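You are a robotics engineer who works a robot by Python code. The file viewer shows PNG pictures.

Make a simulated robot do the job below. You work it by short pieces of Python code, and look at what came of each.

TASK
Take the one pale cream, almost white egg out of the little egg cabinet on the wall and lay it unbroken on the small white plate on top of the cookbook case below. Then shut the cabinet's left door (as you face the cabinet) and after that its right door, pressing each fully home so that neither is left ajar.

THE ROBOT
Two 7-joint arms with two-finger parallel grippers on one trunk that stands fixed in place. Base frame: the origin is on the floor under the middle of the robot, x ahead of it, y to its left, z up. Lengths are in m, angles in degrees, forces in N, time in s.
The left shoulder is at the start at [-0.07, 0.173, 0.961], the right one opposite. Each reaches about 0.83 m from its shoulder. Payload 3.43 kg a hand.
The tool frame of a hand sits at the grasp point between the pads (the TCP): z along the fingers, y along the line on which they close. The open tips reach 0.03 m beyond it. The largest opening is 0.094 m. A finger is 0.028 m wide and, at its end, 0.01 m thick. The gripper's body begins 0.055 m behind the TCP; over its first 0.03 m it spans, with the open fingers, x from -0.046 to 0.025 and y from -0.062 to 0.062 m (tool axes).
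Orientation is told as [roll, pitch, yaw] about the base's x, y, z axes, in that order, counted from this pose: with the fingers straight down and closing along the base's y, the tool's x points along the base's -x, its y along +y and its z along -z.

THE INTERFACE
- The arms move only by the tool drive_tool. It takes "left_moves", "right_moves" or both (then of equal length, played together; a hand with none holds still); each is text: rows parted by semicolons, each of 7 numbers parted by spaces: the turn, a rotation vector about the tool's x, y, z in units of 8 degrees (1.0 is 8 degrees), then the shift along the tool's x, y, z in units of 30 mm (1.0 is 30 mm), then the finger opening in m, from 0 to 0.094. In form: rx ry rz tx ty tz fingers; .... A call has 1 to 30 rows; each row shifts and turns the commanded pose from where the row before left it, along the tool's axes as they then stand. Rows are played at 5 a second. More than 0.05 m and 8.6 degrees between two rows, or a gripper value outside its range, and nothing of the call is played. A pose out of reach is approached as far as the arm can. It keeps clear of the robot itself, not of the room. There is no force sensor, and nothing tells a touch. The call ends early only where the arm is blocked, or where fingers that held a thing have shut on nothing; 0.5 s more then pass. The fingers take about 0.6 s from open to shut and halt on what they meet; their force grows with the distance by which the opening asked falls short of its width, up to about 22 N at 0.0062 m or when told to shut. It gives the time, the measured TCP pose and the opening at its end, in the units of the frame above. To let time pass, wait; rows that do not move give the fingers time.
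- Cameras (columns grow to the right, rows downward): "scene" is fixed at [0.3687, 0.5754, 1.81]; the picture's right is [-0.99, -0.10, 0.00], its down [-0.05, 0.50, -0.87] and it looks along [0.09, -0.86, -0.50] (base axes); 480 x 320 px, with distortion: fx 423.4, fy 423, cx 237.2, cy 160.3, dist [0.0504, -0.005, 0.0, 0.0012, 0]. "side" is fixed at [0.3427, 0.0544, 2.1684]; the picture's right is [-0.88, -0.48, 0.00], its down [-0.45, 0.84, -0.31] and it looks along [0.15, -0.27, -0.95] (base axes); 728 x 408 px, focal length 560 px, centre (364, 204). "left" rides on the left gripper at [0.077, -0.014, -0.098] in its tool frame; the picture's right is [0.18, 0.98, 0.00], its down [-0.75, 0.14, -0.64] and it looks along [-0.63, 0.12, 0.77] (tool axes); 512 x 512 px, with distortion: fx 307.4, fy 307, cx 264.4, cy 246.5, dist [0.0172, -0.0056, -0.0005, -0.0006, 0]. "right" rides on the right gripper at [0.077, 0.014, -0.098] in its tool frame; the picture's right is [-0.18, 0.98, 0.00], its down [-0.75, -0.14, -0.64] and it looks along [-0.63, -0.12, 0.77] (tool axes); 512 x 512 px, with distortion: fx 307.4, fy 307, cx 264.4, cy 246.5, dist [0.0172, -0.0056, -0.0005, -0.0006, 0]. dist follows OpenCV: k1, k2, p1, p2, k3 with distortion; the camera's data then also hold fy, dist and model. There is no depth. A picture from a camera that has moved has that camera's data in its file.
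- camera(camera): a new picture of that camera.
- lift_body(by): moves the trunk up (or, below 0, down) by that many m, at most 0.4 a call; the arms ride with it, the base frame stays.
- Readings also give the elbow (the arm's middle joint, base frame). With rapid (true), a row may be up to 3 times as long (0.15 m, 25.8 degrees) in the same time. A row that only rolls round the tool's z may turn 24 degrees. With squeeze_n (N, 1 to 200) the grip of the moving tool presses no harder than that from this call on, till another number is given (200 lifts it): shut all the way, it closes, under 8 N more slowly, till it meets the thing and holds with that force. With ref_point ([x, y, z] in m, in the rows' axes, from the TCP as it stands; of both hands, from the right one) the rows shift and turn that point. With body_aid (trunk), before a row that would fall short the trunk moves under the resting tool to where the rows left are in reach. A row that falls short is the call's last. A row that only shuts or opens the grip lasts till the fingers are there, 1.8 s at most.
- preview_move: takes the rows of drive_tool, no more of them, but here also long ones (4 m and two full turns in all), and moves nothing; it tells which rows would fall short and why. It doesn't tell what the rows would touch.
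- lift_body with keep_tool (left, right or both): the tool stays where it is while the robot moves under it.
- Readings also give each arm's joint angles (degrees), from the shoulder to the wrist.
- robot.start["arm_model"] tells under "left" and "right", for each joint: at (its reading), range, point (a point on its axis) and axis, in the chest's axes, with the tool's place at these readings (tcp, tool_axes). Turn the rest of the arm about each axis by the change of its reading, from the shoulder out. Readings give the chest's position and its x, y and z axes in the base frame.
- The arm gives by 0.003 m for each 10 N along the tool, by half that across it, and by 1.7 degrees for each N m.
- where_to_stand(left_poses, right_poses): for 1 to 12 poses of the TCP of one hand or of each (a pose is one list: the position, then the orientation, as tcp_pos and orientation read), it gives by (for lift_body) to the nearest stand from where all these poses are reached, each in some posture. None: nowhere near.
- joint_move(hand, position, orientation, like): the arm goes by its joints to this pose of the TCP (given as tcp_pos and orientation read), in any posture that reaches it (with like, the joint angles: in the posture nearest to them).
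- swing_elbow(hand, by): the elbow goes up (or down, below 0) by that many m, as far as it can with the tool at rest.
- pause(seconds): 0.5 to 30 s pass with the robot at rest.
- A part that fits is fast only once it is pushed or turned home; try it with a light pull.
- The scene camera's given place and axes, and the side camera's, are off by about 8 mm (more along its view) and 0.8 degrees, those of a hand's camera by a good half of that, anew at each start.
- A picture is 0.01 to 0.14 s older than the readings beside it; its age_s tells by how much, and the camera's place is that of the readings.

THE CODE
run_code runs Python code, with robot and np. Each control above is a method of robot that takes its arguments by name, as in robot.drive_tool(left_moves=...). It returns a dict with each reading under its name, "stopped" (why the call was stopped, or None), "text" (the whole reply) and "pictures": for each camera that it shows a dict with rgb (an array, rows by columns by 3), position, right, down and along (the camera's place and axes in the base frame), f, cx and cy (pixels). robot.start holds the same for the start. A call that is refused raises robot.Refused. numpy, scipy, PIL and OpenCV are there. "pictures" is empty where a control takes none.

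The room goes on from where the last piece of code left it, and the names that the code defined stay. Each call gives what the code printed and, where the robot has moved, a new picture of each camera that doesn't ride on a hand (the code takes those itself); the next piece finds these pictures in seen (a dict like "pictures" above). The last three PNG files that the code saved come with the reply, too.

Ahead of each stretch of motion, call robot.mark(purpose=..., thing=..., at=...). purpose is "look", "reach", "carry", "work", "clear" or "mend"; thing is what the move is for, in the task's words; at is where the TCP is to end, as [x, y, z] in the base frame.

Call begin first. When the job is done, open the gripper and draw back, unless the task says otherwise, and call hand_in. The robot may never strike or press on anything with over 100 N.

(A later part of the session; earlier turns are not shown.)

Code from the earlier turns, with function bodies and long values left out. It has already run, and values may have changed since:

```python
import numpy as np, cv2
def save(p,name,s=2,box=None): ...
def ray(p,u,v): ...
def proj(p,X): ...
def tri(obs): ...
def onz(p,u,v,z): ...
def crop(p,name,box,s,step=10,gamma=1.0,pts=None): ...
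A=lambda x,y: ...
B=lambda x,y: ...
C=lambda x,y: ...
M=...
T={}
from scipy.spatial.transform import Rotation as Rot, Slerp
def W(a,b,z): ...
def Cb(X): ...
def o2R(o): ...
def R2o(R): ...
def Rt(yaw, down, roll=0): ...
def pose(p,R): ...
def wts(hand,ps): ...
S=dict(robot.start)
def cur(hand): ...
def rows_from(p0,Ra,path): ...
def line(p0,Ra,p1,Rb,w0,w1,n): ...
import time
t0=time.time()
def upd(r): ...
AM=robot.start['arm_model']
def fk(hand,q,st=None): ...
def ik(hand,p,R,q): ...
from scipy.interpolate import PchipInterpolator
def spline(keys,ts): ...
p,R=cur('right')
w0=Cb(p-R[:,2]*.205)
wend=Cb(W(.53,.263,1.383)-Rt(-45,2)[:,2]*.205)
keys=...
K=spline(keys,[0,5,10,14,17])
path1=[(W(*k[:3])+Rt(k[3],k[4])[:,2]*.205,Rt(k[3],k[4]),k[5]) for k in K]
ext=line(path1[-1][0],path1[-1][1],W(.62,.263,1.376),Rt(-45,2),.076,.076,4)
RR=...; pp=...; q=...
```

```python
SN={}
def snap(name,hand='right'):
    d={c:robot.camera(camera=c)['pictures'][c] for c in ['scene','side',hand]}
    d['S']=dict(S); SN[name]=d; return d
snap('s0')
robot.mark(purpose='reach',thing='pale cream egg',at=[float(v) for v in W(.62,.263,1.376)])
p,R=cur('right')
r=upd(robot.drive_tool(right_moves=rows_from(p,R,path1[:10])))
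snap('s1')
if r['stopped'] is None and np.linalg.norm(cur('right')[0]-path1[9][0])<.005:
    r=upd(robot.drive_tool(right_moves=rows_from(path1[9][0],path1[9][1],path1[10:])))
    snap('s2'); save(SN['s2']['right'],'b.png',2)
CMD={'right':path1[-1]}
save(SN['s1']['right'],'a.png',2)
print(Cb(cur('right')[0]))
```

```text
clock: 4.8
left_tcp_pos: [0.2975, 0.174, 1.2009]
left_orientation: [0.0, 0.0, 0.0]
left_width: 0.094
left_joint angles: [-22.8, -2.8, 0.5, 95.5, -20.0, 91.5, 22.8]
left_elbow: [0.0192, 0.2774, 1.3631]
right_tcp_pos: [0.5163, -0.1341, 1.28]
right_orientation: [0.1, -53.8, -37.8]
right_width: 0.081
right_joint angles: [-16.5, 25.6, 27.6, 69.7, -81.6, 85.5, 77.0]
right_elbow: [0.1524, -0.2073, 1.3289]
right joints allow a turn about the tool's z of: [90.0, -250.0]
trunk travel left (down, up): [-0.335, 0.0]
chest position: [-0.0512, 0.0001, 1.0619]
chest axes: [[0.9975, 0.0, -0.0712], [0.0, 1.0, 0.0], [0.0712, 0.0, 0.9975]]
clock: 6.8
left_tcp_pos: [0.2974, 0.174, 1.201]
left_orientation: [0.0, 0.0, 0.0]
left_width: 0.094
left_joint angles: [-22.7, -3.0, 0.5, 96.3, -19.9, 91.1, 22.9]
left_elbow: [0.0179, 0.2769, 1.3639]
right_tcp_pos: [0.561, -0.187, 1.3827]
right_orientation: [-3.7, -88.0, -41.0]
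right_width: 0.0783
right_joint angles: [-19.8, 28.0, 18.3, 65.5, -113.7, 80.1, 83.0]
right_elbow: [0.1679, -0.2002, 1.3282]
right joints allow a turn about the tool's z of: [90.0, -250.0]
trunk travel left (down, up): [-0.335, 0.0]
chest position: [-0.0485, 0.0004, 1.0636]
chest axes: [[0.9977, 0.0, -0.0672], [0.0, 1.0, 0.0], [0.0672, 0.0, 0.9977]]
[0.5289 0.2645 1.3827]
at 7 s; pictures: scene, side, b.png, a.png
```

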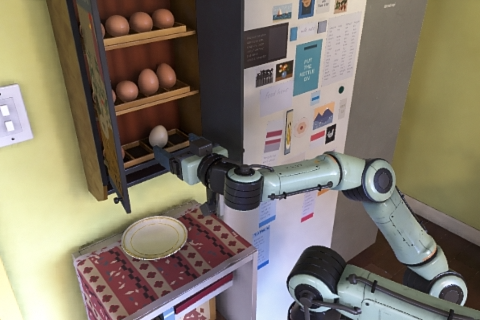

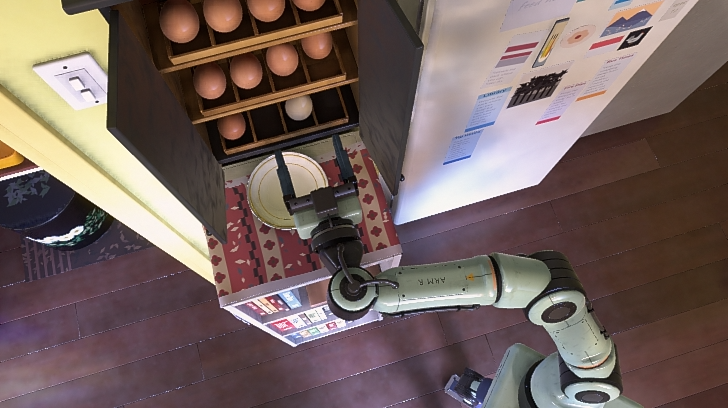

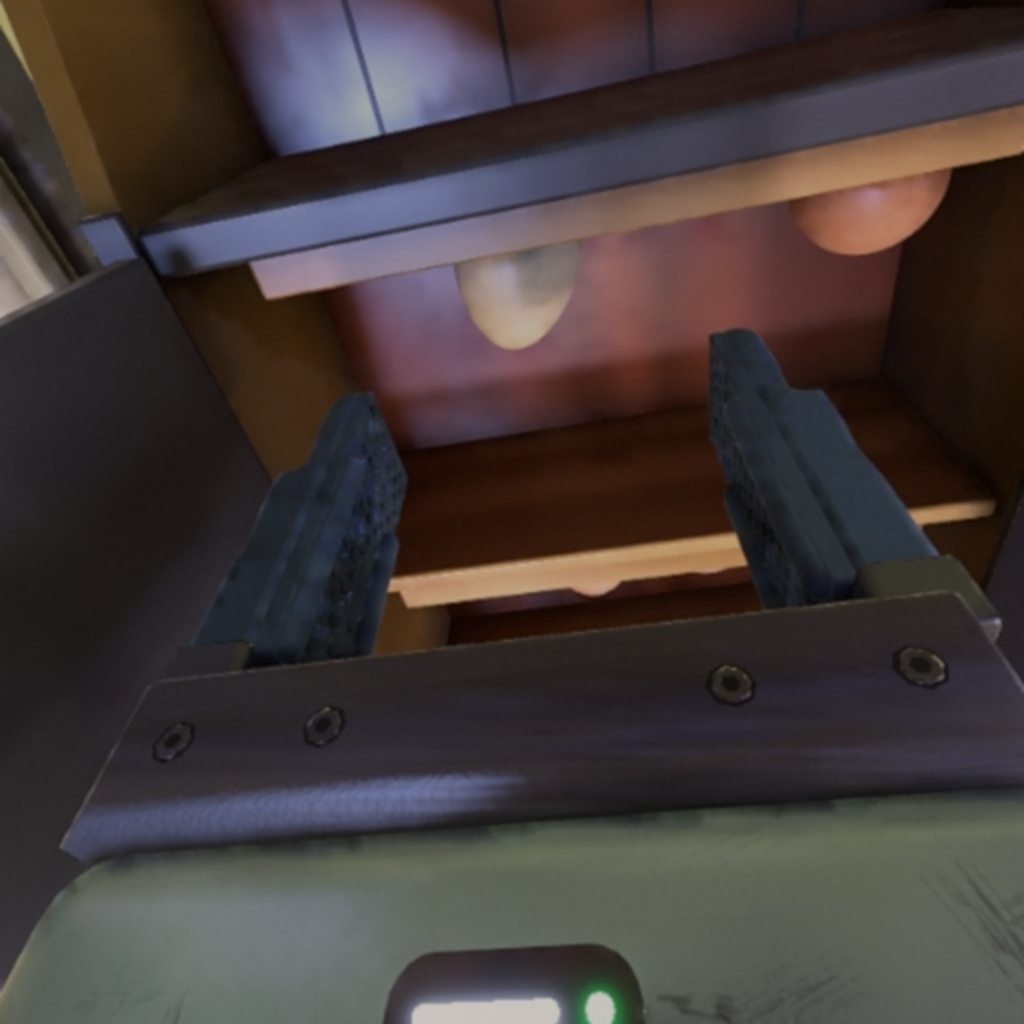

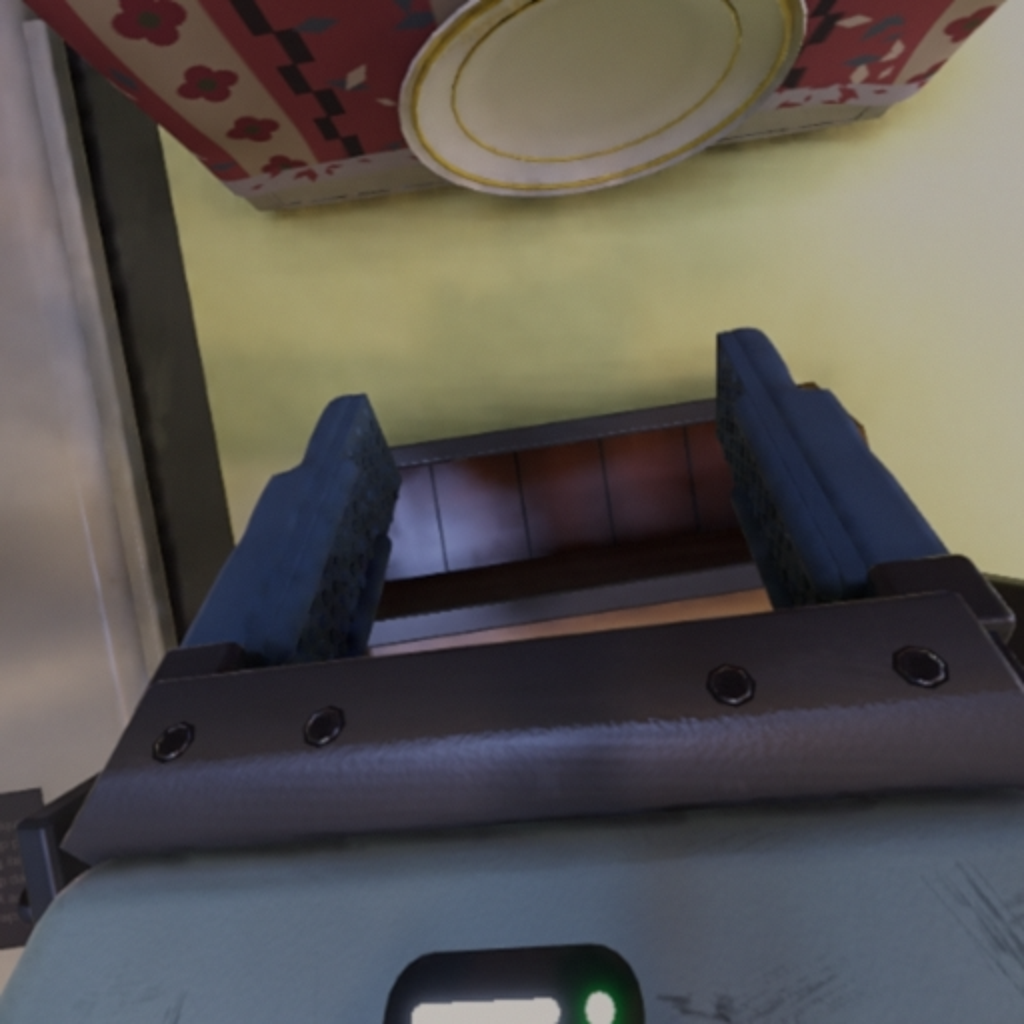

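```python
def tips(st,hand='right'):
    p=np.array(st[hand+'_tcp_pos']);R=o2R(st[hand+'_orientation']);w=st[hand+'_width']/2
    return np.array([p+R@np.array([x,s*w,.03]) for s in (-1,1) for x in (-.014,.014)])
d=SN['s2'];tp=tips(d['S'])
crop(d['scene'],'a.png',(115,110,235,200),10,gamma=.55,pts=proj(d['scene'],tp))
crop(d['side'],'b.png',(250,85,380,215),9,gamma=.55,pts=proj(d['side'],tp))
crop(d['right'],'c.png',(100,90,420,340),4,step=20,gamma=.55,pts=proj(d['right'],np.vstack([tp]+[T[k] for k in ['egg','tray0 FR top','tray1 FR top']])))
```

```text
at 7 s; pictures: a.png, b.png, c.png
```

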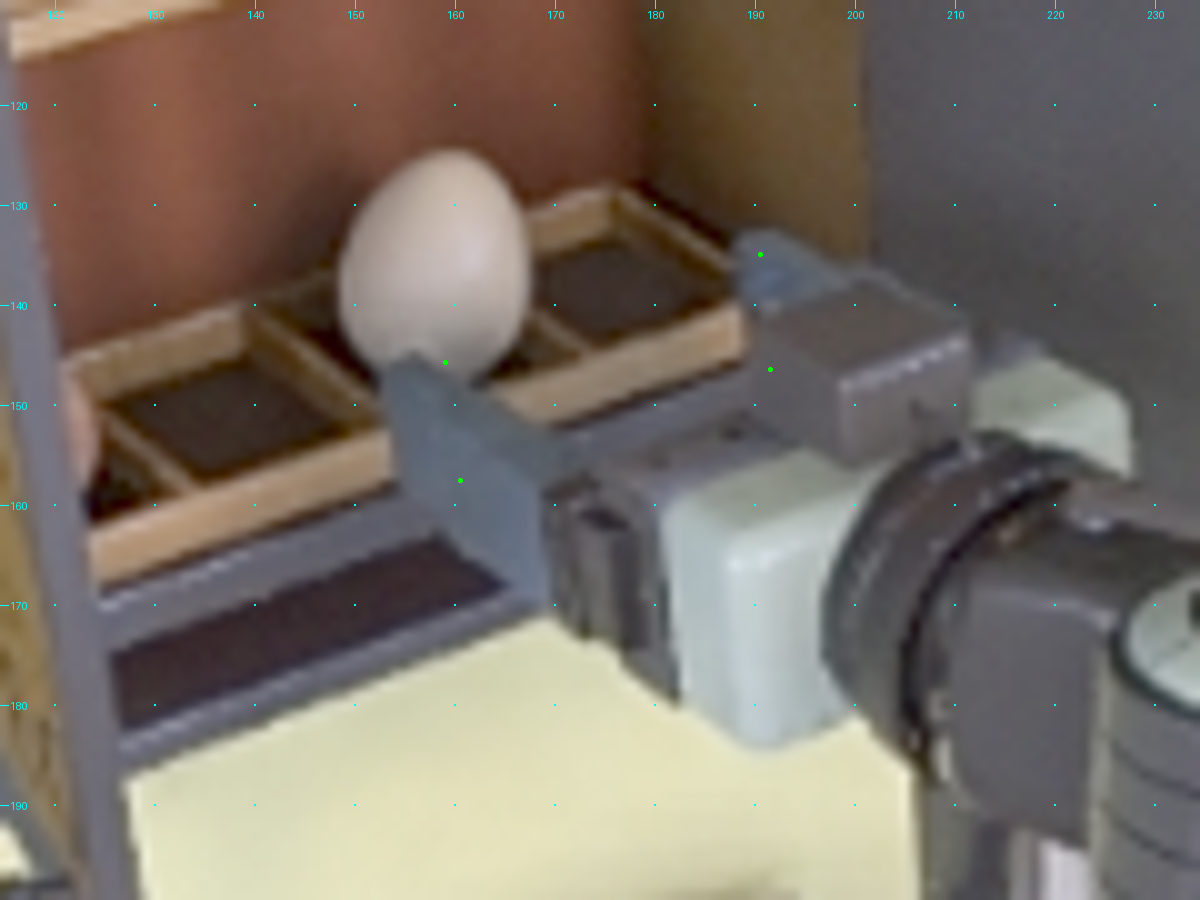

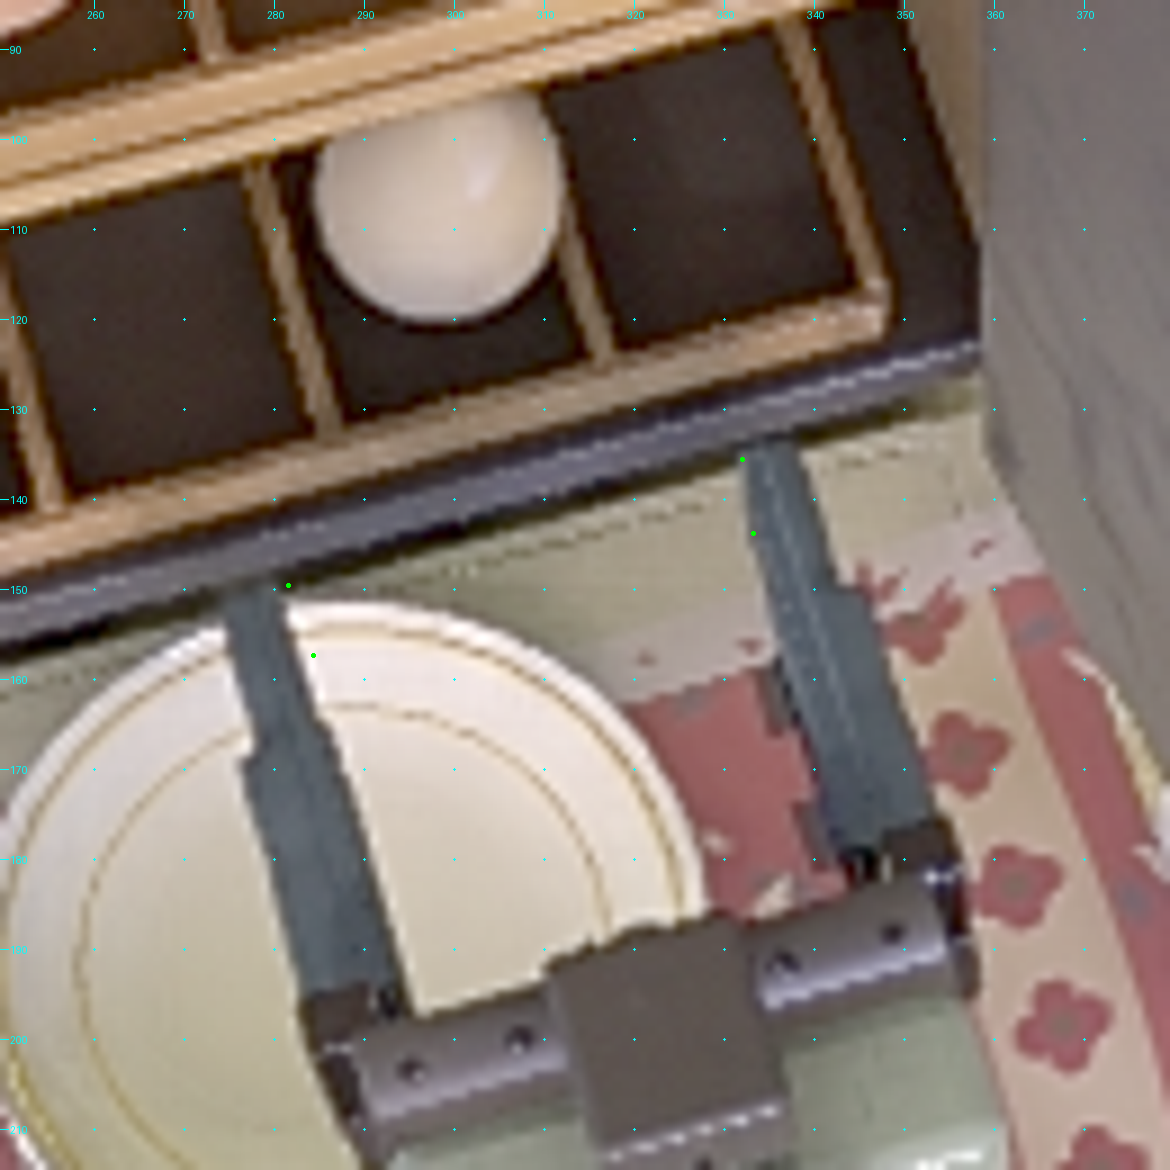

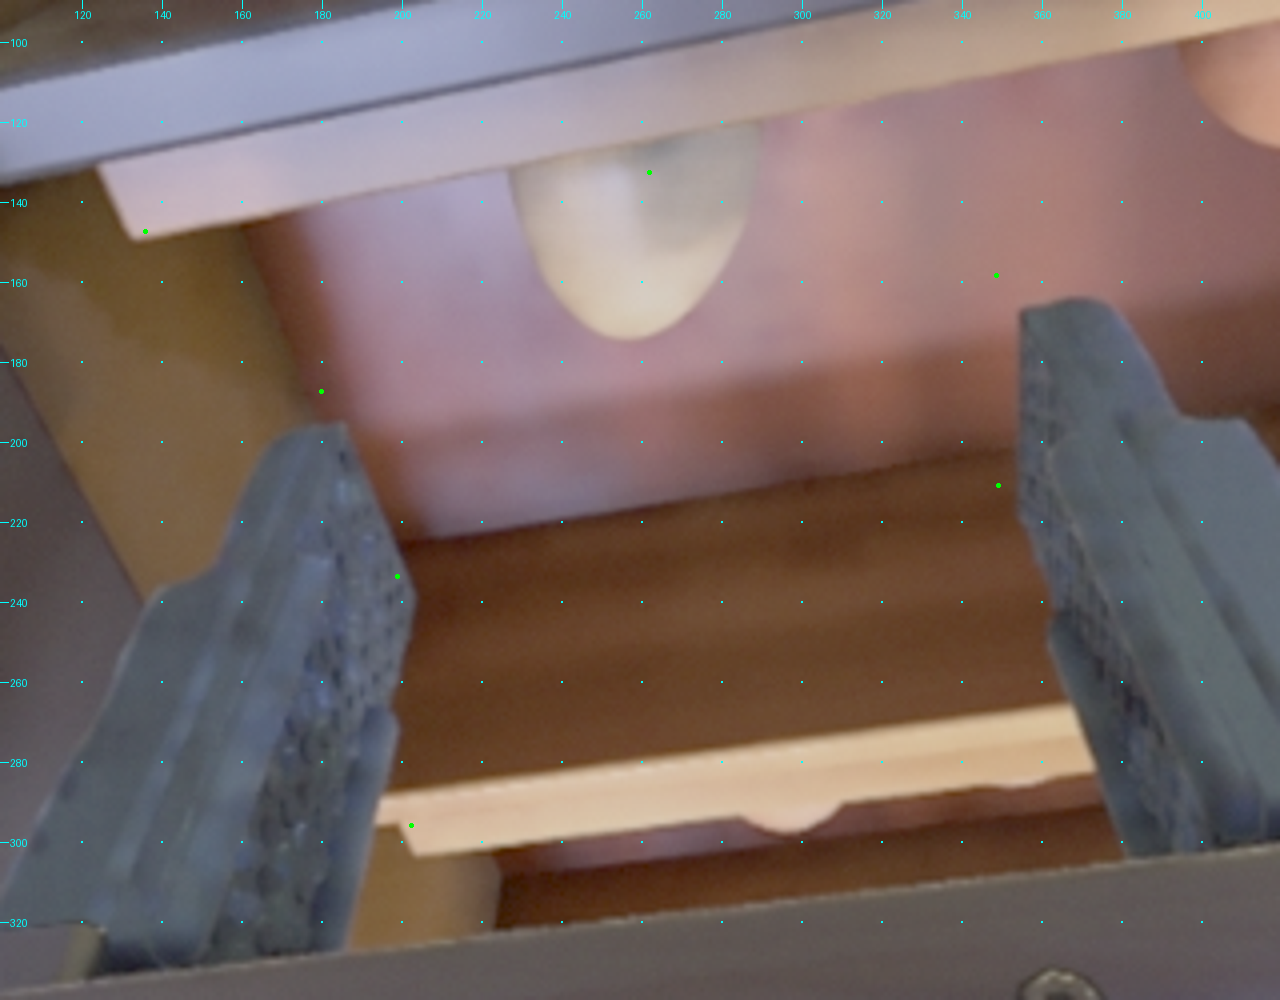

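```python
d=SN['s1'];tp=tips(d['S'])
crop(d['scene'],'a.png',(140,170,260,260),10,gamma=.55,pts=proj(d['scene'],tp))
crop(d['side'],'b.png',(270,150,400,280),9,gamma=.55,pts=proj(d['side'],tp))
crop(d['right'],'c.png',(20,0,500,130),3,step=20,gamma=.7,pts=proj(d['right'],np.vstack([T[k] for k in ['plate','flower1']])))
```

```text
at 7 s; pictures: a.png, b.png, c.png
```

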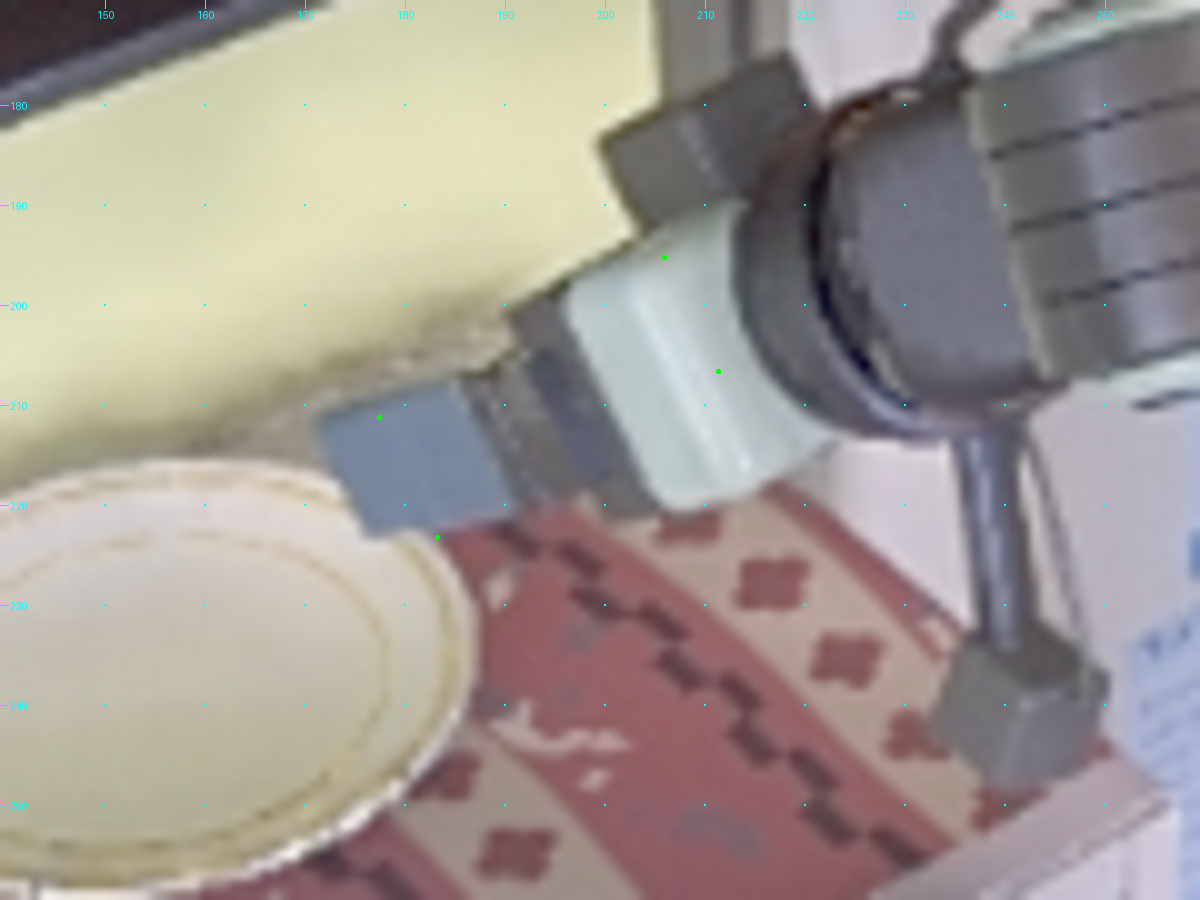

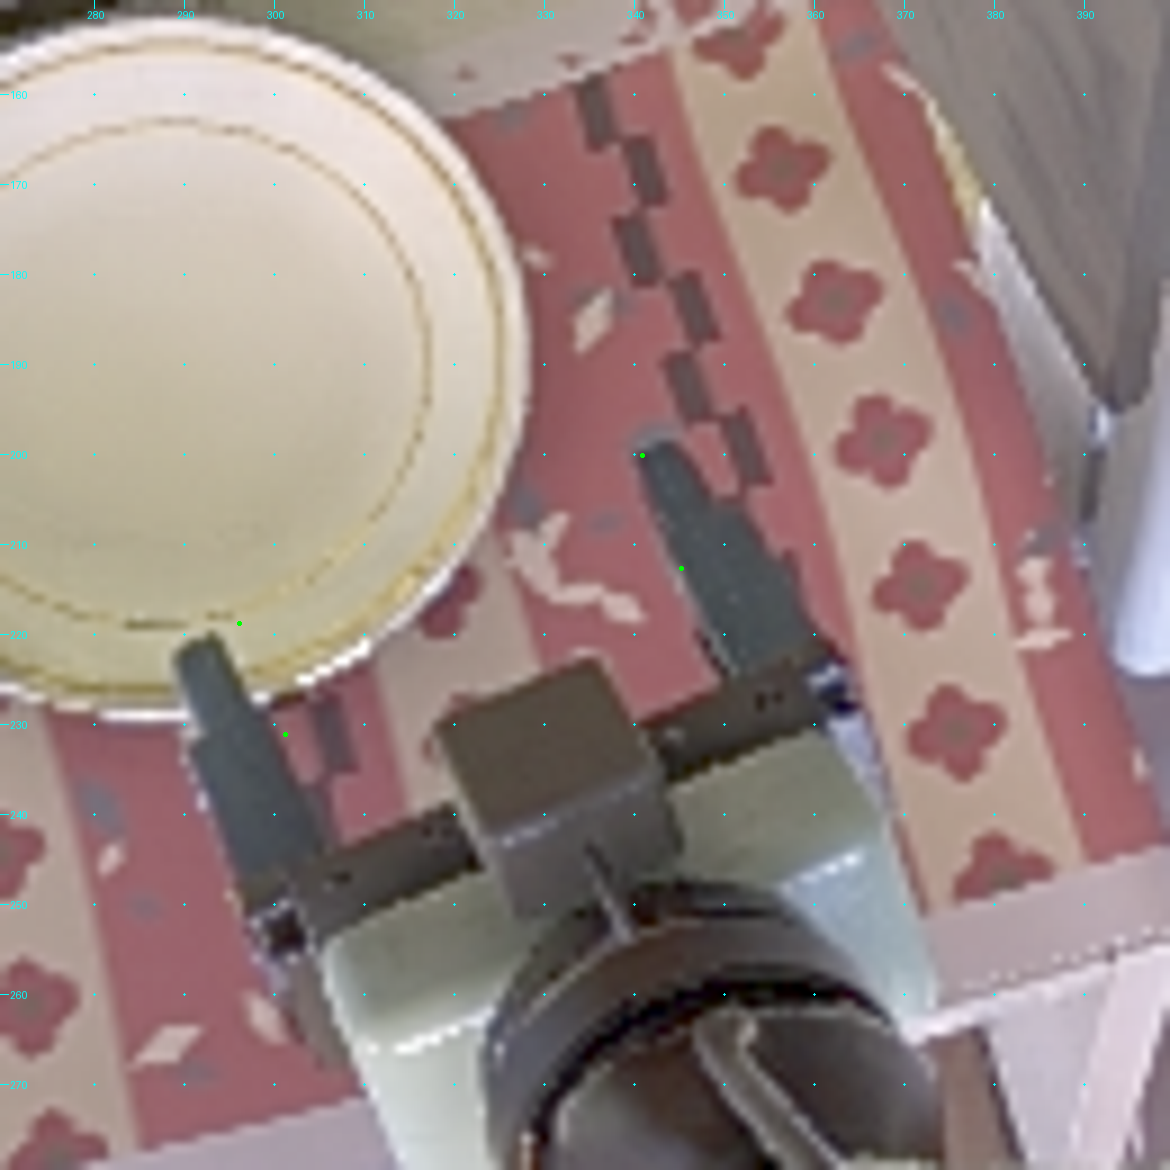

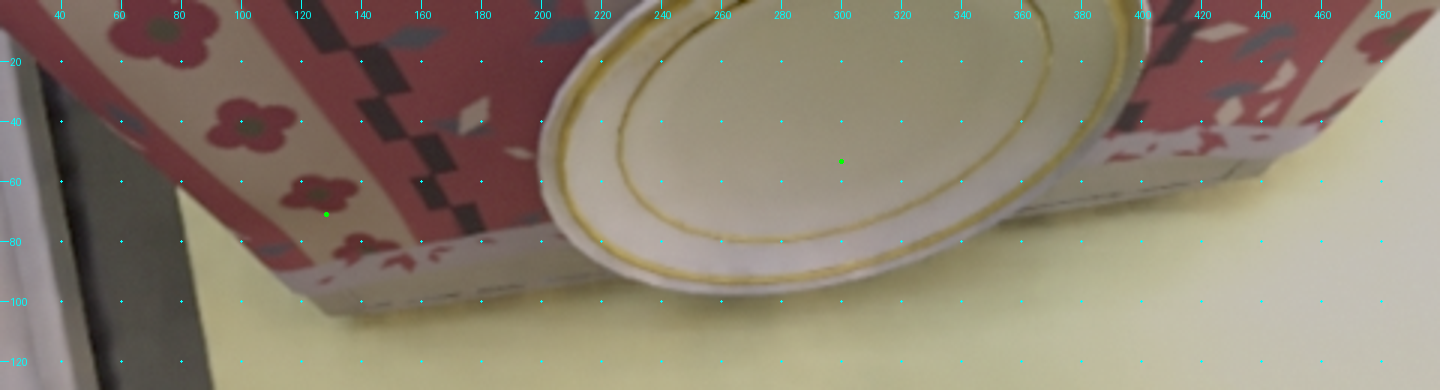

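```python
from scipy.optimize import least_squares
def cv_(box,s): return lambda x,y:(box[0]+x/s-.5,box[1]+y/s-.5)
a2=cv_((115,110),10);b2=cv_((250,85),9);c2=cv_((100,90),4)
a1=cv_((140,170),10);b1=cv_((270,150),9);c1=cv_((20,0),3)
def adj(p,x):
    Mx=np.array([p['right'],p['down'],p['along']]).T
    q=dict(p); q['position']=np.array(p['position'])+Mx@x[:3]
    M2=Mx@Rot.from_rotvec(x[3:6]).as_matrix(); q['right'],q['down'],q['along']=M2.T; return q
CI={'scene':0,'side':1,'right':2}
OB={k:[('s0','scene',a),('s0','side',b)] for k,(a,b) in M.items() if k not in('plate','case FR','shelf0 R','shelf1 R','shelf2 R')}
OB['tray0 FR top'].append(('s2','right',c2(134,241)))
OB['tray1 FR top'].append(('s2','right',c2(416,857)))
OB['flower1'].append(('s1','right',c1(320,193)))
OB['f6']=[('s0','scene',C(894,253)),('s1','side',b1(835,301)),('s1','right',c1(252,126))]
OB['f7']=[('s0','scene',C(941,291)),('s1','side',b1(883,441)),('s1','right',c1(165,30))]
OB['d1']=[('s1','scene',a1(499,590)),('s1','side',b1(593,320)),('s1','right',c1(474,116))]
OB['d2']=[('s0','scene',C(322,491)),('s0','side',B(579,832)),('s1','right',c1(1221,32))]
# finger points: (snap,cam,uv, x sign, y sign, extra y)
FP=[('s2','side',b2(250,594),-1,1,.005),('s2','side',b2(768,441),-1,-1,.005),
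('s1','side',b1(193,641),-1,1,.005),('s1','side',b1(660,444),-1,-1,.005),
('s2','scene',a2(396,358),-1,1,.005),('s2','scene',a2(750,233),-1,-1,.005),
('s1','scene',a1(315,425),-1,1,.009),('s1','scene',a1(370,541),1,1,.009),
('s2','right',c2(345,424),1,-1,0),('s2','right',c2(417,598),-1,-1,0),('s2','right',c2(1021,311),1,1,0),('s2','right',c2(1017,508),-1,1,0)]
def BA():
    names=list(OB); X0=np.array([tri([(SN[s][c],*uv) for s,c,uv in OB[k]])[0] for k in names])
    def res(x):
        cams=x[:18].reshape(3,6); f=x[18:21]; X=x[21:].reshape(-1,3); r=[]
        for k,Xk in zip(names,X):
            for s,c,uv in OB[k]: r+=list((proj(adj(SN[s][c],cams[CI[c]]),Xk)[0]-uv)/(.5 if c!='right' else 1))
        for s,c,uv,sx,sy,ey in FP:
            st=SN[s]['S'];P=np.array(st['right_tcp_pos'])+o2R(st['right_orientation'])@np.array([sx*(.014+f[0]),sy*(st['right_width']/2+ey+f[1]),.03+f[2]])
            r+=list((proj(adj(SN[s][c],cams[CI[c]]),P)[0]-uv)/(.7 if c!='right' else 1.2))
        for i in range(3):
            k=1 if i<2 else .55
            r+=list(cams[i,:3]/(np.array([.006,.006,.012])*k))+list(cams[i,3:]/np.radians(.6*k))
        r+=list(f/.001)
        return np.array(r)
    o=least_squares(res,np.r_[np.zeros(21),X0.ravel()],x_scale=.01)
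    print('cost',o.cost,'max',np.abs(o.fun).max()); print(o.x[:18].reshape(3,6),o.x[18:21])
    return o.x[:18].reshape(3,6),dict(zip(names,o.x[21:].reshape(-1,3)))
CAM,T2=BA()
for k in T2: print(k,Cb(T2[k]))
def cam(s,c): return adj(SN[s][c],CAM[CI[c]])
def fitcircle(obs,x0):
    def res(x):
        return [ (np.linalg.norm(Cb(onz(cam(s,c),*uv,x[2]))[:2]-x[:2])-x[3])*1000 for s,c,uv in obs]
    o=least_squares(res,x0,x_scale=.01); print(o.x,np.abs(o.fun).max()); return o.x
rim=[('s1','right',c1(*u)) for u in [(538,160),(570,55),(600,257),(740,295),(900,265),(1060,175),(1148,40)]]+[('s0','side',B(*u)) for u in [(628,760),(956,755),(795,606),(795,920)]]+[('s0','scene',C(*u)) for u in [(366,380),(767,325),(590,214),(530,481)]]
inn=[('s1','right',c1(*u)) for u in [(619,155),(660,62),(680,227),(770,241),(900,213),(1000,145),(1051,50),(745,3)]]+[('s0','side',B(*u)) for u in [(675,770),(912,762),(795,653),(790,878)]]+[('s0','scene',C(*u)) for u in [(425,368),(714,335),(590,259),(540,451)]]
RIM=fitcircle(rim,[.59,.32,1.135,.08]);INN=fitcircle(inn,[.59,.32,1.13,.06])
```

```text
cost 8.006991894953739 max 1.1120422223038824
[[ 0.0062 -0.0035 -0.0062 -0.007   0.0005 -0.0013]
 [-0.0029  0.0016  0.0088  0.0012  0.0045  0.0024]
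 [-0.002  -0.0032 -0.0016 -0.0011 -0.0038 -0.0023]] [-0.0004  0.0004 -0.0001]
egg [0.6328 0.2597 1.3697]
tray0 FR top [0.5999 0.1893 1.355 ]
tray1 FR top [0.5997 0.1893 1.4868]
tray2 FR top [0.5993 0.1895 1.6148]
tray0 div2 front [0.6003 0.2889 1.3545]
tray0 div1 front [0.6013 0.3388 1.3531]
tray0 div3 front [0.6008 0.2391 1.3539]
Ldoor bottom outer [0.4621 0.4244 1.334 ]
Rdoor bottom outer [0.4616 0.1554 1.3346]
Lknob [0.4754 0.4384 1.3613]
flower1 [0.6028 0.176  1.1171]
flower2 [0.4688 0.1766 1.1168]
flower3 [0.4674 0.3814 1.1169]
flower4 [0.4642 0.2788 1.1158]
flower5 [0.4674 0.4834 1.116 ]
f6 [0.5698 0.1737 1.1181]
f7 [0.5355 0.1731 1.1189]
d1 [0.5815 0.2256 1.1155]
d2 [0.5935 0.4271 1.1152]
[0.594  0.3177 1.132  0.0803] 2.977739056643294
[0.594  0.3178 1.1255 0.0578] 1.4585621706067544
at 7 s; pictures: none, as the robot has not moved
```

```python
from scipy.spatial import ConvexHull
def eggpts(c,ax,Rr,H,k,n=24):
    ax=ax/np.linalg.norm(ax); u=np.cross(ax,[.3,.9,.1]);u/=np.linalg.norm(u);v=np.cross(ax,u)
    th=np.linspace(0,np.pi,n)[:,None];ph=np.linspace(0,2*np.pi,2*n,endpoint=False)[None]
    t=np.cos(th); r=Rr*np.sin(th)*(1-k*t)
    return (c+(H*t+0*ph)[...,None]*ax+(r*np.cos(ph))[...,None]*u+(r*np.sin(ph))[...,None]*v).reshape(-1,3)
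def sild(p,X,uvs):
    h=ConvexHull(proj(p,X)); return (np.array(uvs)@h.equations[:,:2].T+h.equations[:,2]).max(1)
EO=[('s2','scene',[a2(*u) for u in [(450,149),(400,170),(358,225),(339,290),(352,342),(490,165),(520,210),(531,275),(515,335),(485,372)]]+[A(487,745)]),
('s2','side',[b2(*u) for u in [(314,190),(322,145),(335,262),(380,308),(440,324),(505,305),(550,255),(566,190),(558,135),(540,92)]]),
('s2','right',[c2(*u) for u in [(510,175),(523,235),(552,293),(590,329),(630,340),(680,321),(725,266),(752,200),(760,135)]])]
def res(x):
    X=eggpts(W(*x[:3]),W(x[3],x[4],1),*x[5:8])
    return np.concatenate([sild(cam(s,c),X,u) for s,c,u in EO])
o=least_squares(res,[.633,.26,1.37,0,-.1,.0215,.028,.1],x_scale=[.01]*3+[.3,.3,.01,.01,.3],diff_step=1e-4)
EG=o.x;print(EG,np.abs(o.fun).max())
print(Cb(eggpts(W(*EG[:3]),W(EG[3],EG[4],1),*EG[5:8])).min(0),Cb(eggpts(W(*EG[:3]),W(EG[3],EG[4],1),*EG[5:8])).max(0))
```

```text
[ 0.6361  0.2579  1.3686 -0.0104 -0.2606  0.0209  0.0294  0.1262] 0.7455787174391446
[0.6151 0.2372 1.3396] [0.657  0.2802 1.3974]
at 7 s; pictures: none, as the robot has not moved
```

```python
def go(hand,path,**kw):
    p,R,_=CMD[hand]
    r=robot.drive_tool(**{hand+'_moves':rows_from(p,R,path)},**kw)
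    S.update({k:v for k,v in r.items() if k!='pictures'})
    pm,Rm=cur(hand); CMD[hand]=path[-1]
    print('stopped',r['stopped'],'t',r['clock'],'at',Cb(pm),'err',Cb(pm-path[-1][0]),Rot.from_matrix(path[-1][1].T@Rm).as_rotvec(degrees=True).round(2),'w',r[hand+'_width'],r[hand+'_joint angles'],r['chest position'])
    if r['stopped'] or np.linalg.norm(pm-path[-1][0])>.005: print(r['text'])
    return r
def prev(hand,path,start=None):
    p,R,_=CMD[hand]; return robot.preview_move(**{hand+'_moves':rows_from(p,R,path)})['text']
def mk(keys,ts): return [(W(*k[:3]),Rt(k[3],k[4],k[5]),k[6]) for k in spline(keys,ts)]
path2=mk([[.53,.263,1.383,-45,2,0,.076],[.57,.2595,1.377,-45,1.5,0,.07],[.605,.2583,1.3735,-45,1,0,.068],[.6185,.2583,1.3725,-45,1,0,.068]],[0,2,4,6])
print(prev('right',path2))
robot.mark(purpose='reach',thing='pale cream egg',at=[float(v) for v in path2[-1][0]])
go('right',path2)
d=snap('s3')
crop(d['scene'],'a.png',(115,100,235,190),8,gamma=.55)
crop(d['side'],'b.png',(250,70,380,200),7,gamma=.55)
crop(d['right'],'c.png',(0,0,512,400),2.2,step=40,gamma=.6)
```

```text
every row is in reach
stopped None t 8.5 at [0.6191 0.2596 1.3735] err [0.0006 0.0013 0.001 ] [-0.2  -0.    0.03] w 0.0671 [-13.2, 34.9, 15.7, 51.4, -114.0, 67.6, 79.4] [-0.0485, 0.0003, 1.0637]
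at 9 s; pictures: scene, side, a.png, b.png, c.png
```

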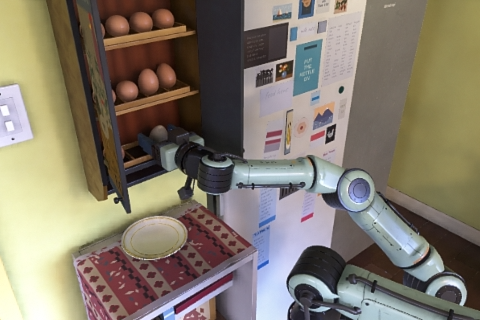

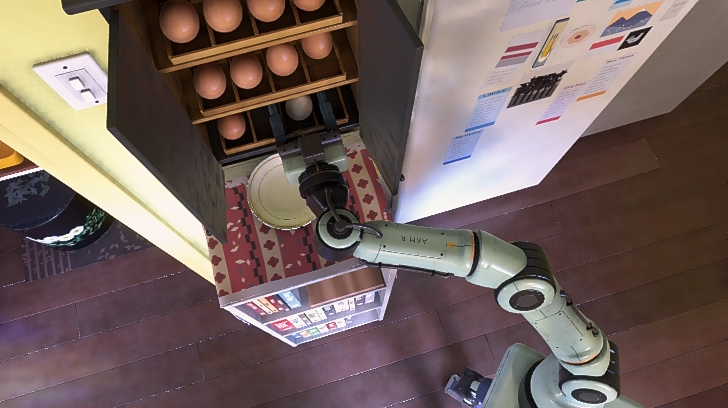

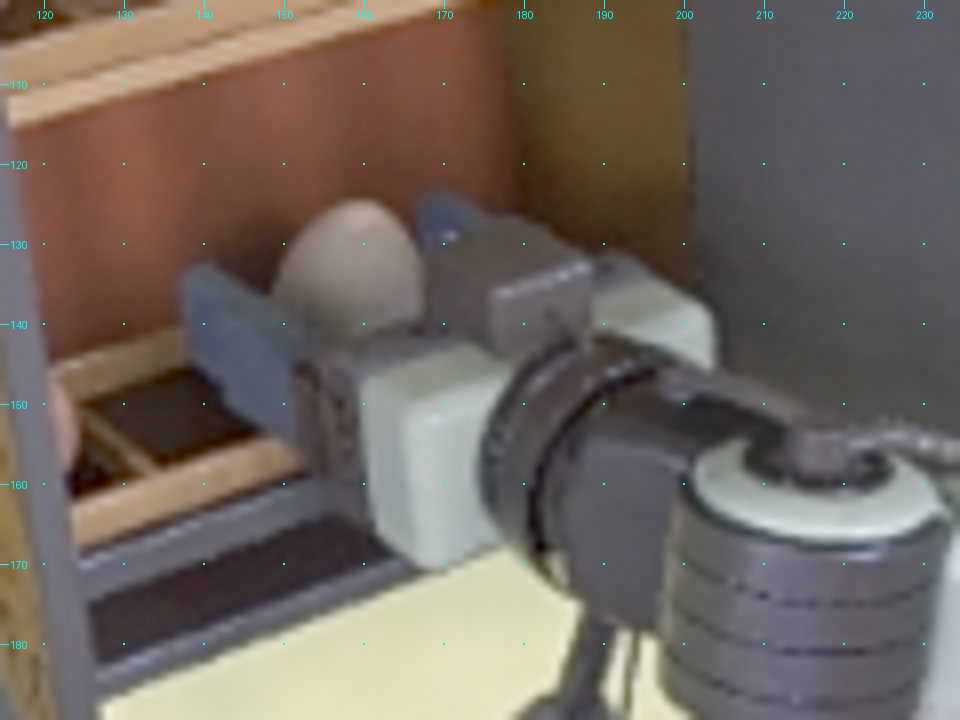

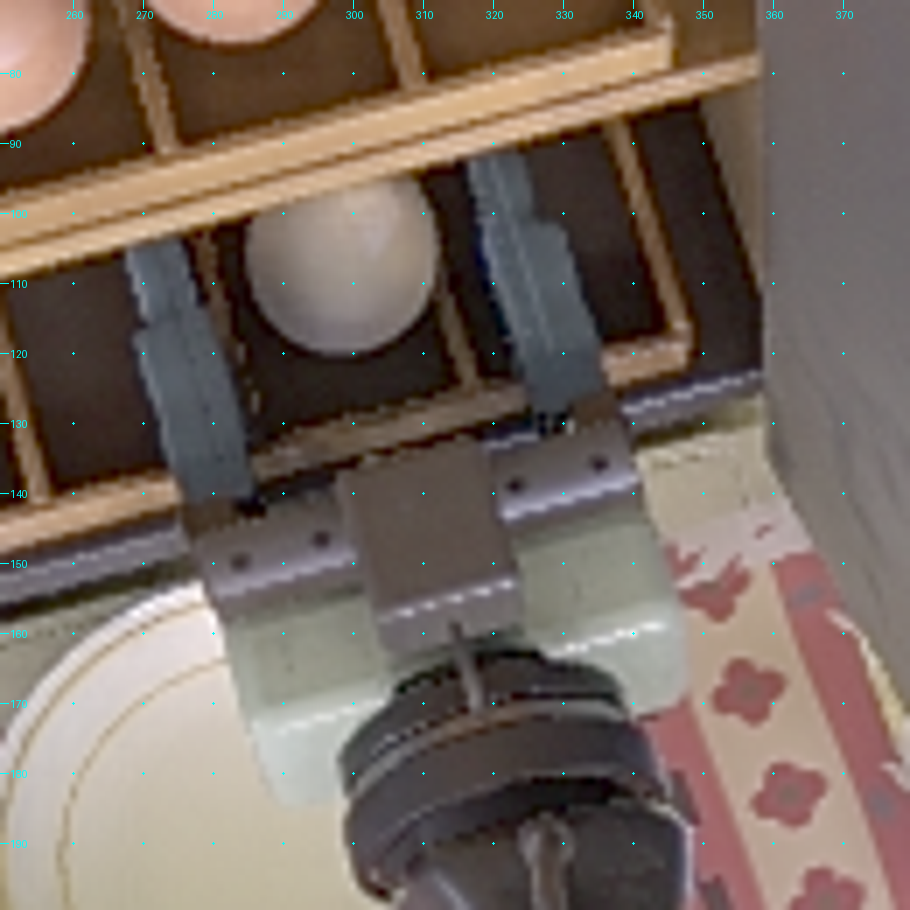

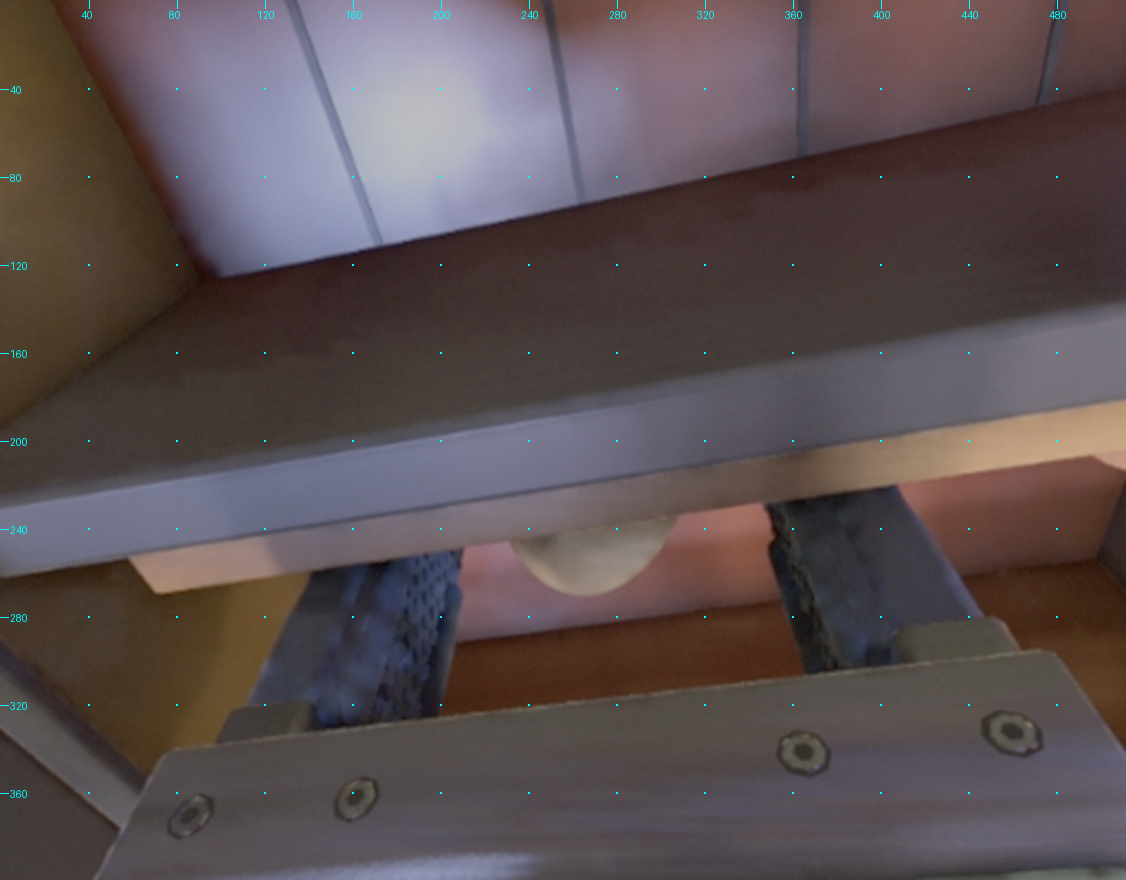

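```python
p,R,_=CMD['right']
go('right',[(p,R,0.0)],squeeze_n=5)
d=snap('s4')
crop(d['scene'],'a.png',(115,100,235,190),8,gamma=.55)
crop(d['side'],'b.png',(250,70,380,200),7,gamma=.55)
# plan the carry: keys are for the grip point 17 mm beyond the TCP
def mkg(keys,ts,L=.017): return [(W(*k[:3])-Rt(k[3],k[4],k[5])[:,2]*L,Rt(k[3],k[4],k[5]),k[6]) for k in spline(keys,ts)]
g0=Cb(p+R[:,2]*.017)
keys=[[*g0,-45,1,0,0],[.633,.259,1.398,-45,1,0,0],[.61,.262,1.404,-45,2,0,0],[.555,.272,1.395,-45,6,0,0],[.535,.288,1.34,-43,18,0,0],[.545,.305,1.265,-38,35,0,0],[.575,.317,1.20,-33,50,0,0],[.584,.32,1.168,-32,55,0,0]]
path3=mkg(keys,[0,3,5,8,11,14,17,20])
q=S['right_joint angles']; pp,RR=p,R
for P_,R_,w in path3+[(path3[-1][0]-[0,0,.022],path3[-1][1],0)]:
    q,e,pts=ik('right',P_,R_,q)
    print(Cb(P_),'step %.3f %.1f'%(np.linalg.norm(P_-pp),np.degrees(Rot.from_matrix(RR.T@R_).magnitude())),q.round(0),'%.4f'%e,pts[3].round(3),pts[5].round(3),'%.3f'%np.linalg.norm(pts[5]-pts[1])); pp,RR=P_,R_
print(prev('right',path3))
```

```text
stopped None t 10.7 at [0.619  0.2595 1.3735] err [0.0005 0.0012 0.001 ] [-0.   -0.    0.04] w 0.0428 [-13.1, 34.8, 15.7, 51.5, -114.0, 67.6, 79.5] [-0.0485, 0.0004, 1.0637]
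[0.6182 0.2584 1.3835] step 0.011 0.0 [ -14.   35.   16.   49. -113.   68.   77.] 0.0000 [ 0.204 -0.199  1.296] [ 0.475 -0.11   1.387] 0.594
[0.6174 0.2586 1.3924] step 0.009 0.0 [ -14.   36.   16.   46. -113.   67.   75.] 0.0000 [ 0.206 -0.195  1.295] [ 0.474 -0.109  1.396] 0.599
[0.616  0.259  1.3983] step 0.006 0.0 [ -15.   37.   16.   44. -113.   67.   73.] 0.0002 [ 0.207 -0.192  1.294] [ 0.474 -0.108  1.402] 0.602
[0.6076 0.2601 1.4025] step 0.009 0.3 [ -16.   36.   17.   44. -112.   69.   72.] 0.0001 [ 0.205 -0.19   1.297] [ 0.469 -0.101  1.407] 0.601
[0.593  0.262  1.4046] step 0.015 0.7 [ -17.   35.   17.   46. -112.   71.   73.] 0.0000 [ 0.199 -0.188  1.302] [ 0.46  -0.089  1.412] 0.599
[0.5747 0.2646 1.4037] step 0.018 0.9 [ -19.   34.   17.   49. -112.   74.   74.] 0.0000 [ 0.192 -0.187  1.308] [ 0.449 -0.075  1.414] 0.593
[0.5536 0.268  1.4009] step 0.022 1.3 [ -20.   33.   18.   52. -111.   77.   75.] 0.0000 [ 0.185 -0.184  1.314] [ 0.436 -0.057  1.416] 0.588
[0.5381 0.272  1.3968] step 0.016 1.8 [ -22.   32.   18.   53. -110.   79.   75.] 0.0000 [ 0.182 -0.181  1.316] [ 0.429 -0.044  1.418] 0.586
[0.5287 0.2767 1.3858] step 0.015 3.0 [ -22.   33.   19.   54. -107.   81.   74.] 0.0000 [ 0.182 -0.178  1.317] [ 0.425 -0.036  1.418] 0.585
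[0.5215 0.282  1.3664] step 0.021 4.4 [ -22.   33.   21.   55. -104.   82.   75.] 0.0000 [ 0.183 -0.179  1.316] [ 0.424 -0.031  1.413] 0.583
[0.5188 0.2874 1.3453] step 0.022 4.8 [ -21.   33.   22.   55. -100.   83.   74.] 0.0000 [ 0.185 -0.18   1.314] [ 0.428 -0.031  1.409] 0.583
[0.5209 0.2929 1.323 ] step 0.023 5.5 [-19.  34.  24.  54. -96.  83.  73.] 0.0000 [ 0.191 -0.182  1.309] [ 0.435 -0.036  1.404] 0.584
[0.5254 0.2984 1.2984] step 0.026 6.2 [-17.  35.  26.  53. -91.  82.  70.] 0.0000 [ 0.198 -0.185  1.303] [ 0.445 -0.046  1.399] 0.587
[0.5312 0.3033 1.2748] step 0.025 6.0 [-15.  37.  27.  51. -86.  82.  67.] 0.0000 [ 0.206 -0.188  1.295] [ 0.458 -0.058  1.392] 0.591
[0.5412 0.3078 1.2521] step 0.025 6.0 [-12.  40.  29.  46. -82.  81.  62.] 0.0001 [ 0.218 -0.189  1.283] [ 0.475 -0.074  1.386] 0.598
[0.5547 0.312  1.2303] step 0.026 5.8 [-11.  44.  31.  38. -78.  82.  55.] 0.0001 [ 0.233 -0.184  1.266] [ 0.495 -0.092  1.378] 0.609
[0.5643 0.3147 1.213 ] step 0.020 4.0 [-11.  48.  32.  31. -76.  83.  50.] 0.0002 [ 0.246 -0.177  1.249] [ 0.511 -0.105  1.37 ] 0.616
[0.5693 0.3162 1.2   ] step 0.014 2.5 [-11.  51.  32.  26. -75.  85.  46.] 0.0002 [ 0.254 -0.169  1.237] [ 0.52  -0.112  1.362] 0.620
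[0.573  0.3174 1.1892] step 0.011 1.9 [-12.  54.  32.  20. -74.  86.  43.] 0.0001 [ 0.262 -0.159  1.224] [ 0.528 -0.117  1.355] 0.623
[0.5745 0.3178 1.1819] step 0.007 0.8 [-11.  55.  33.  20. -74.  86.  43.] 0.0000 [ 0.264 -0.16   1.221] [ 0.531 -0.119  1.35 ] 0.623
[0.5745 0.3178 1.1599] step 0.022 0.0 [ -6.  50.  33.  35. -73.  81.  51.] 0.0000 [ 0.256 -0.191  1.233] [ 0.531 -0.119  1.328] 0.613
every row is in reach
at 11 s; pictures: scene, side, a.png, b.png
```

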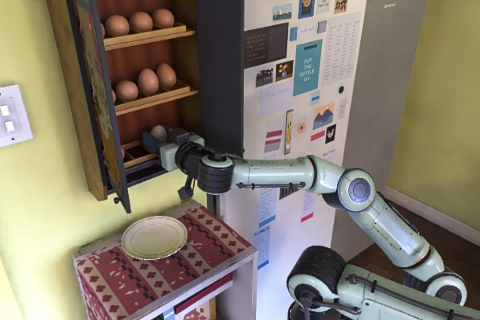

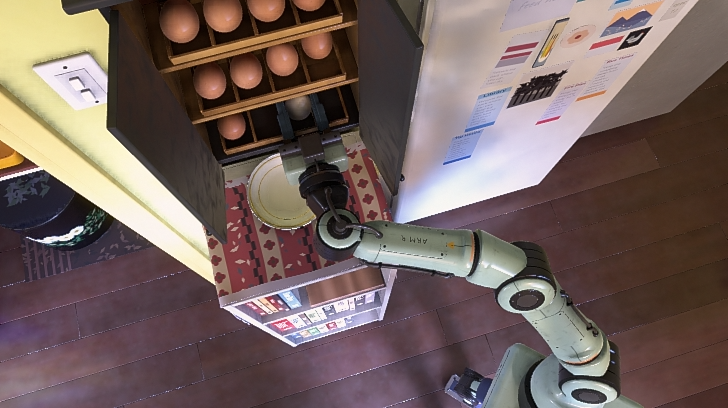

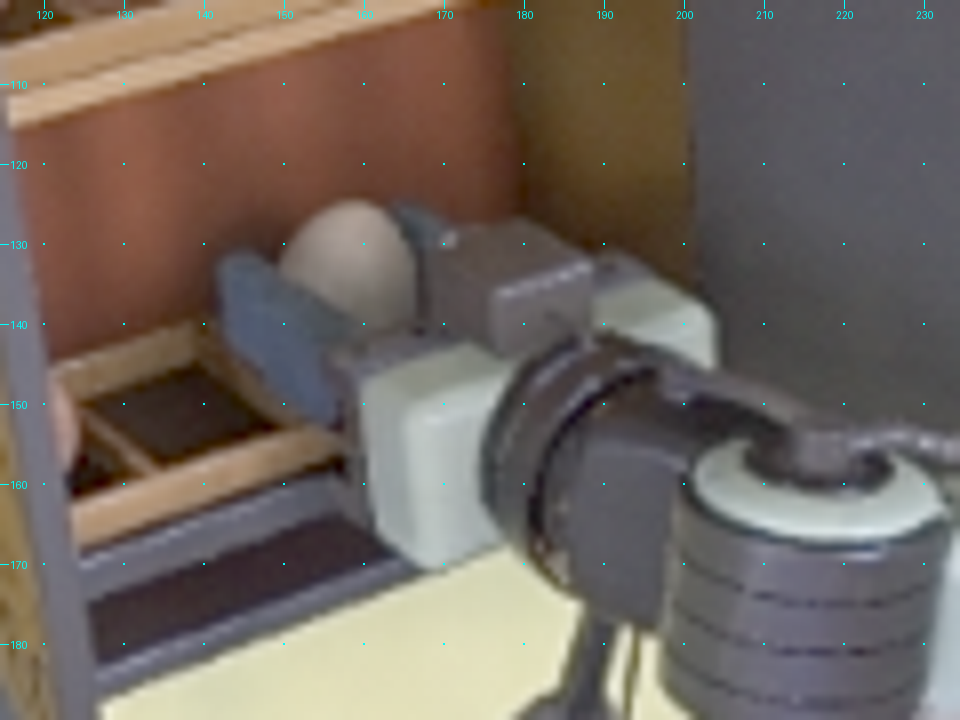

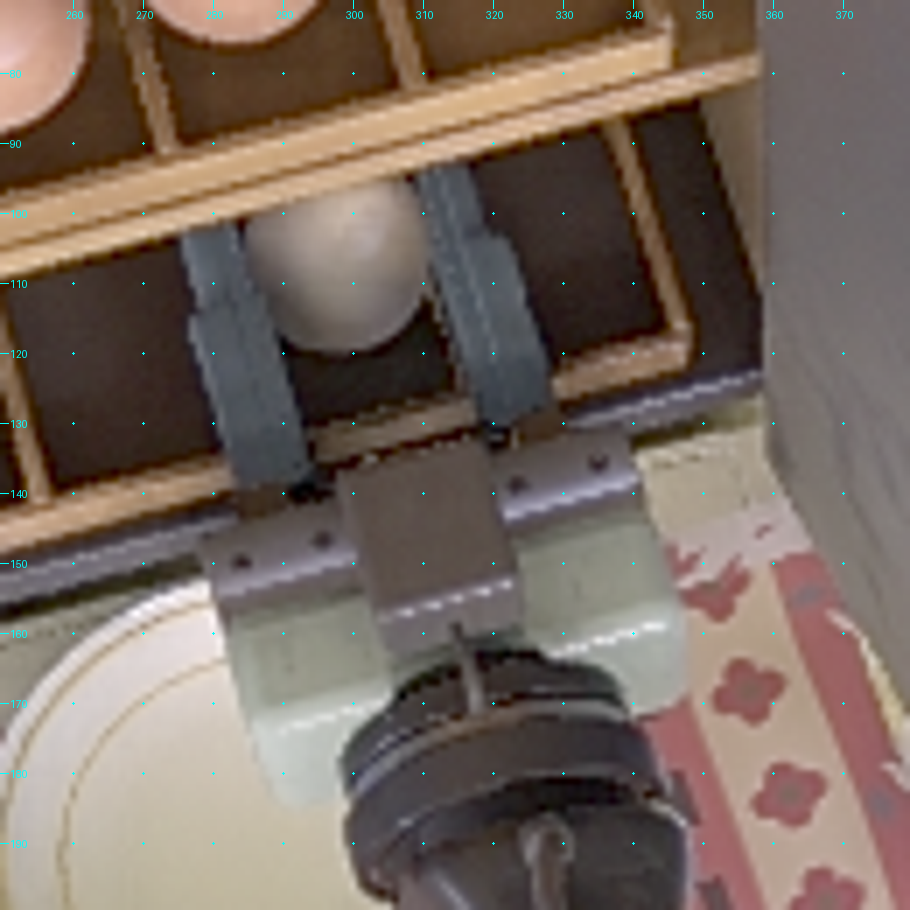

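```python
keys=[[*g0,-45,1,0,0],[.633,.259,1.399,-45,1,0,0],[.61,.262,1.404,-45,2,0,0],[.555,.272,1.395,-45,6,0,0],[.533,.288,1.34,-43,18,0,0],[.54,.305,1.265,-38,34,0,0],[.563,.316,1.20,-33,48,0,0],[.576,.319,1.165,-32,53,0,0]]
path3=mkg(keys,[0,3,5,8,11,14,17,20])
robot.mark(purpose='carry',thing='pale cream egg',at=[float(v) for v in W(.583,.32,1.148)-Rt(-32,55)[:,2]*.017])
go('right',path3[:3])
d=snap('s5')
crop(d['scene'],'a.png',(115,90,235,180),8,gamma=.55)
crop(d['right'],'c.png',(100,80,440,360),3,step=20,gamma=.6)
```

```text
stopped None t 11.8 at [0.6145 0.2603 1.3997] err [-0.0015  0.0013  0.0004] [-0.   -0.    0.04] w 0.0428 [-15.4, 37.1, 16.2, 42.8, -112.3, 67.2, 72.4] [-0.0485, 0.0004, 1.0637]
at 12 s; pictures: scene, side, a.png, c.png
```

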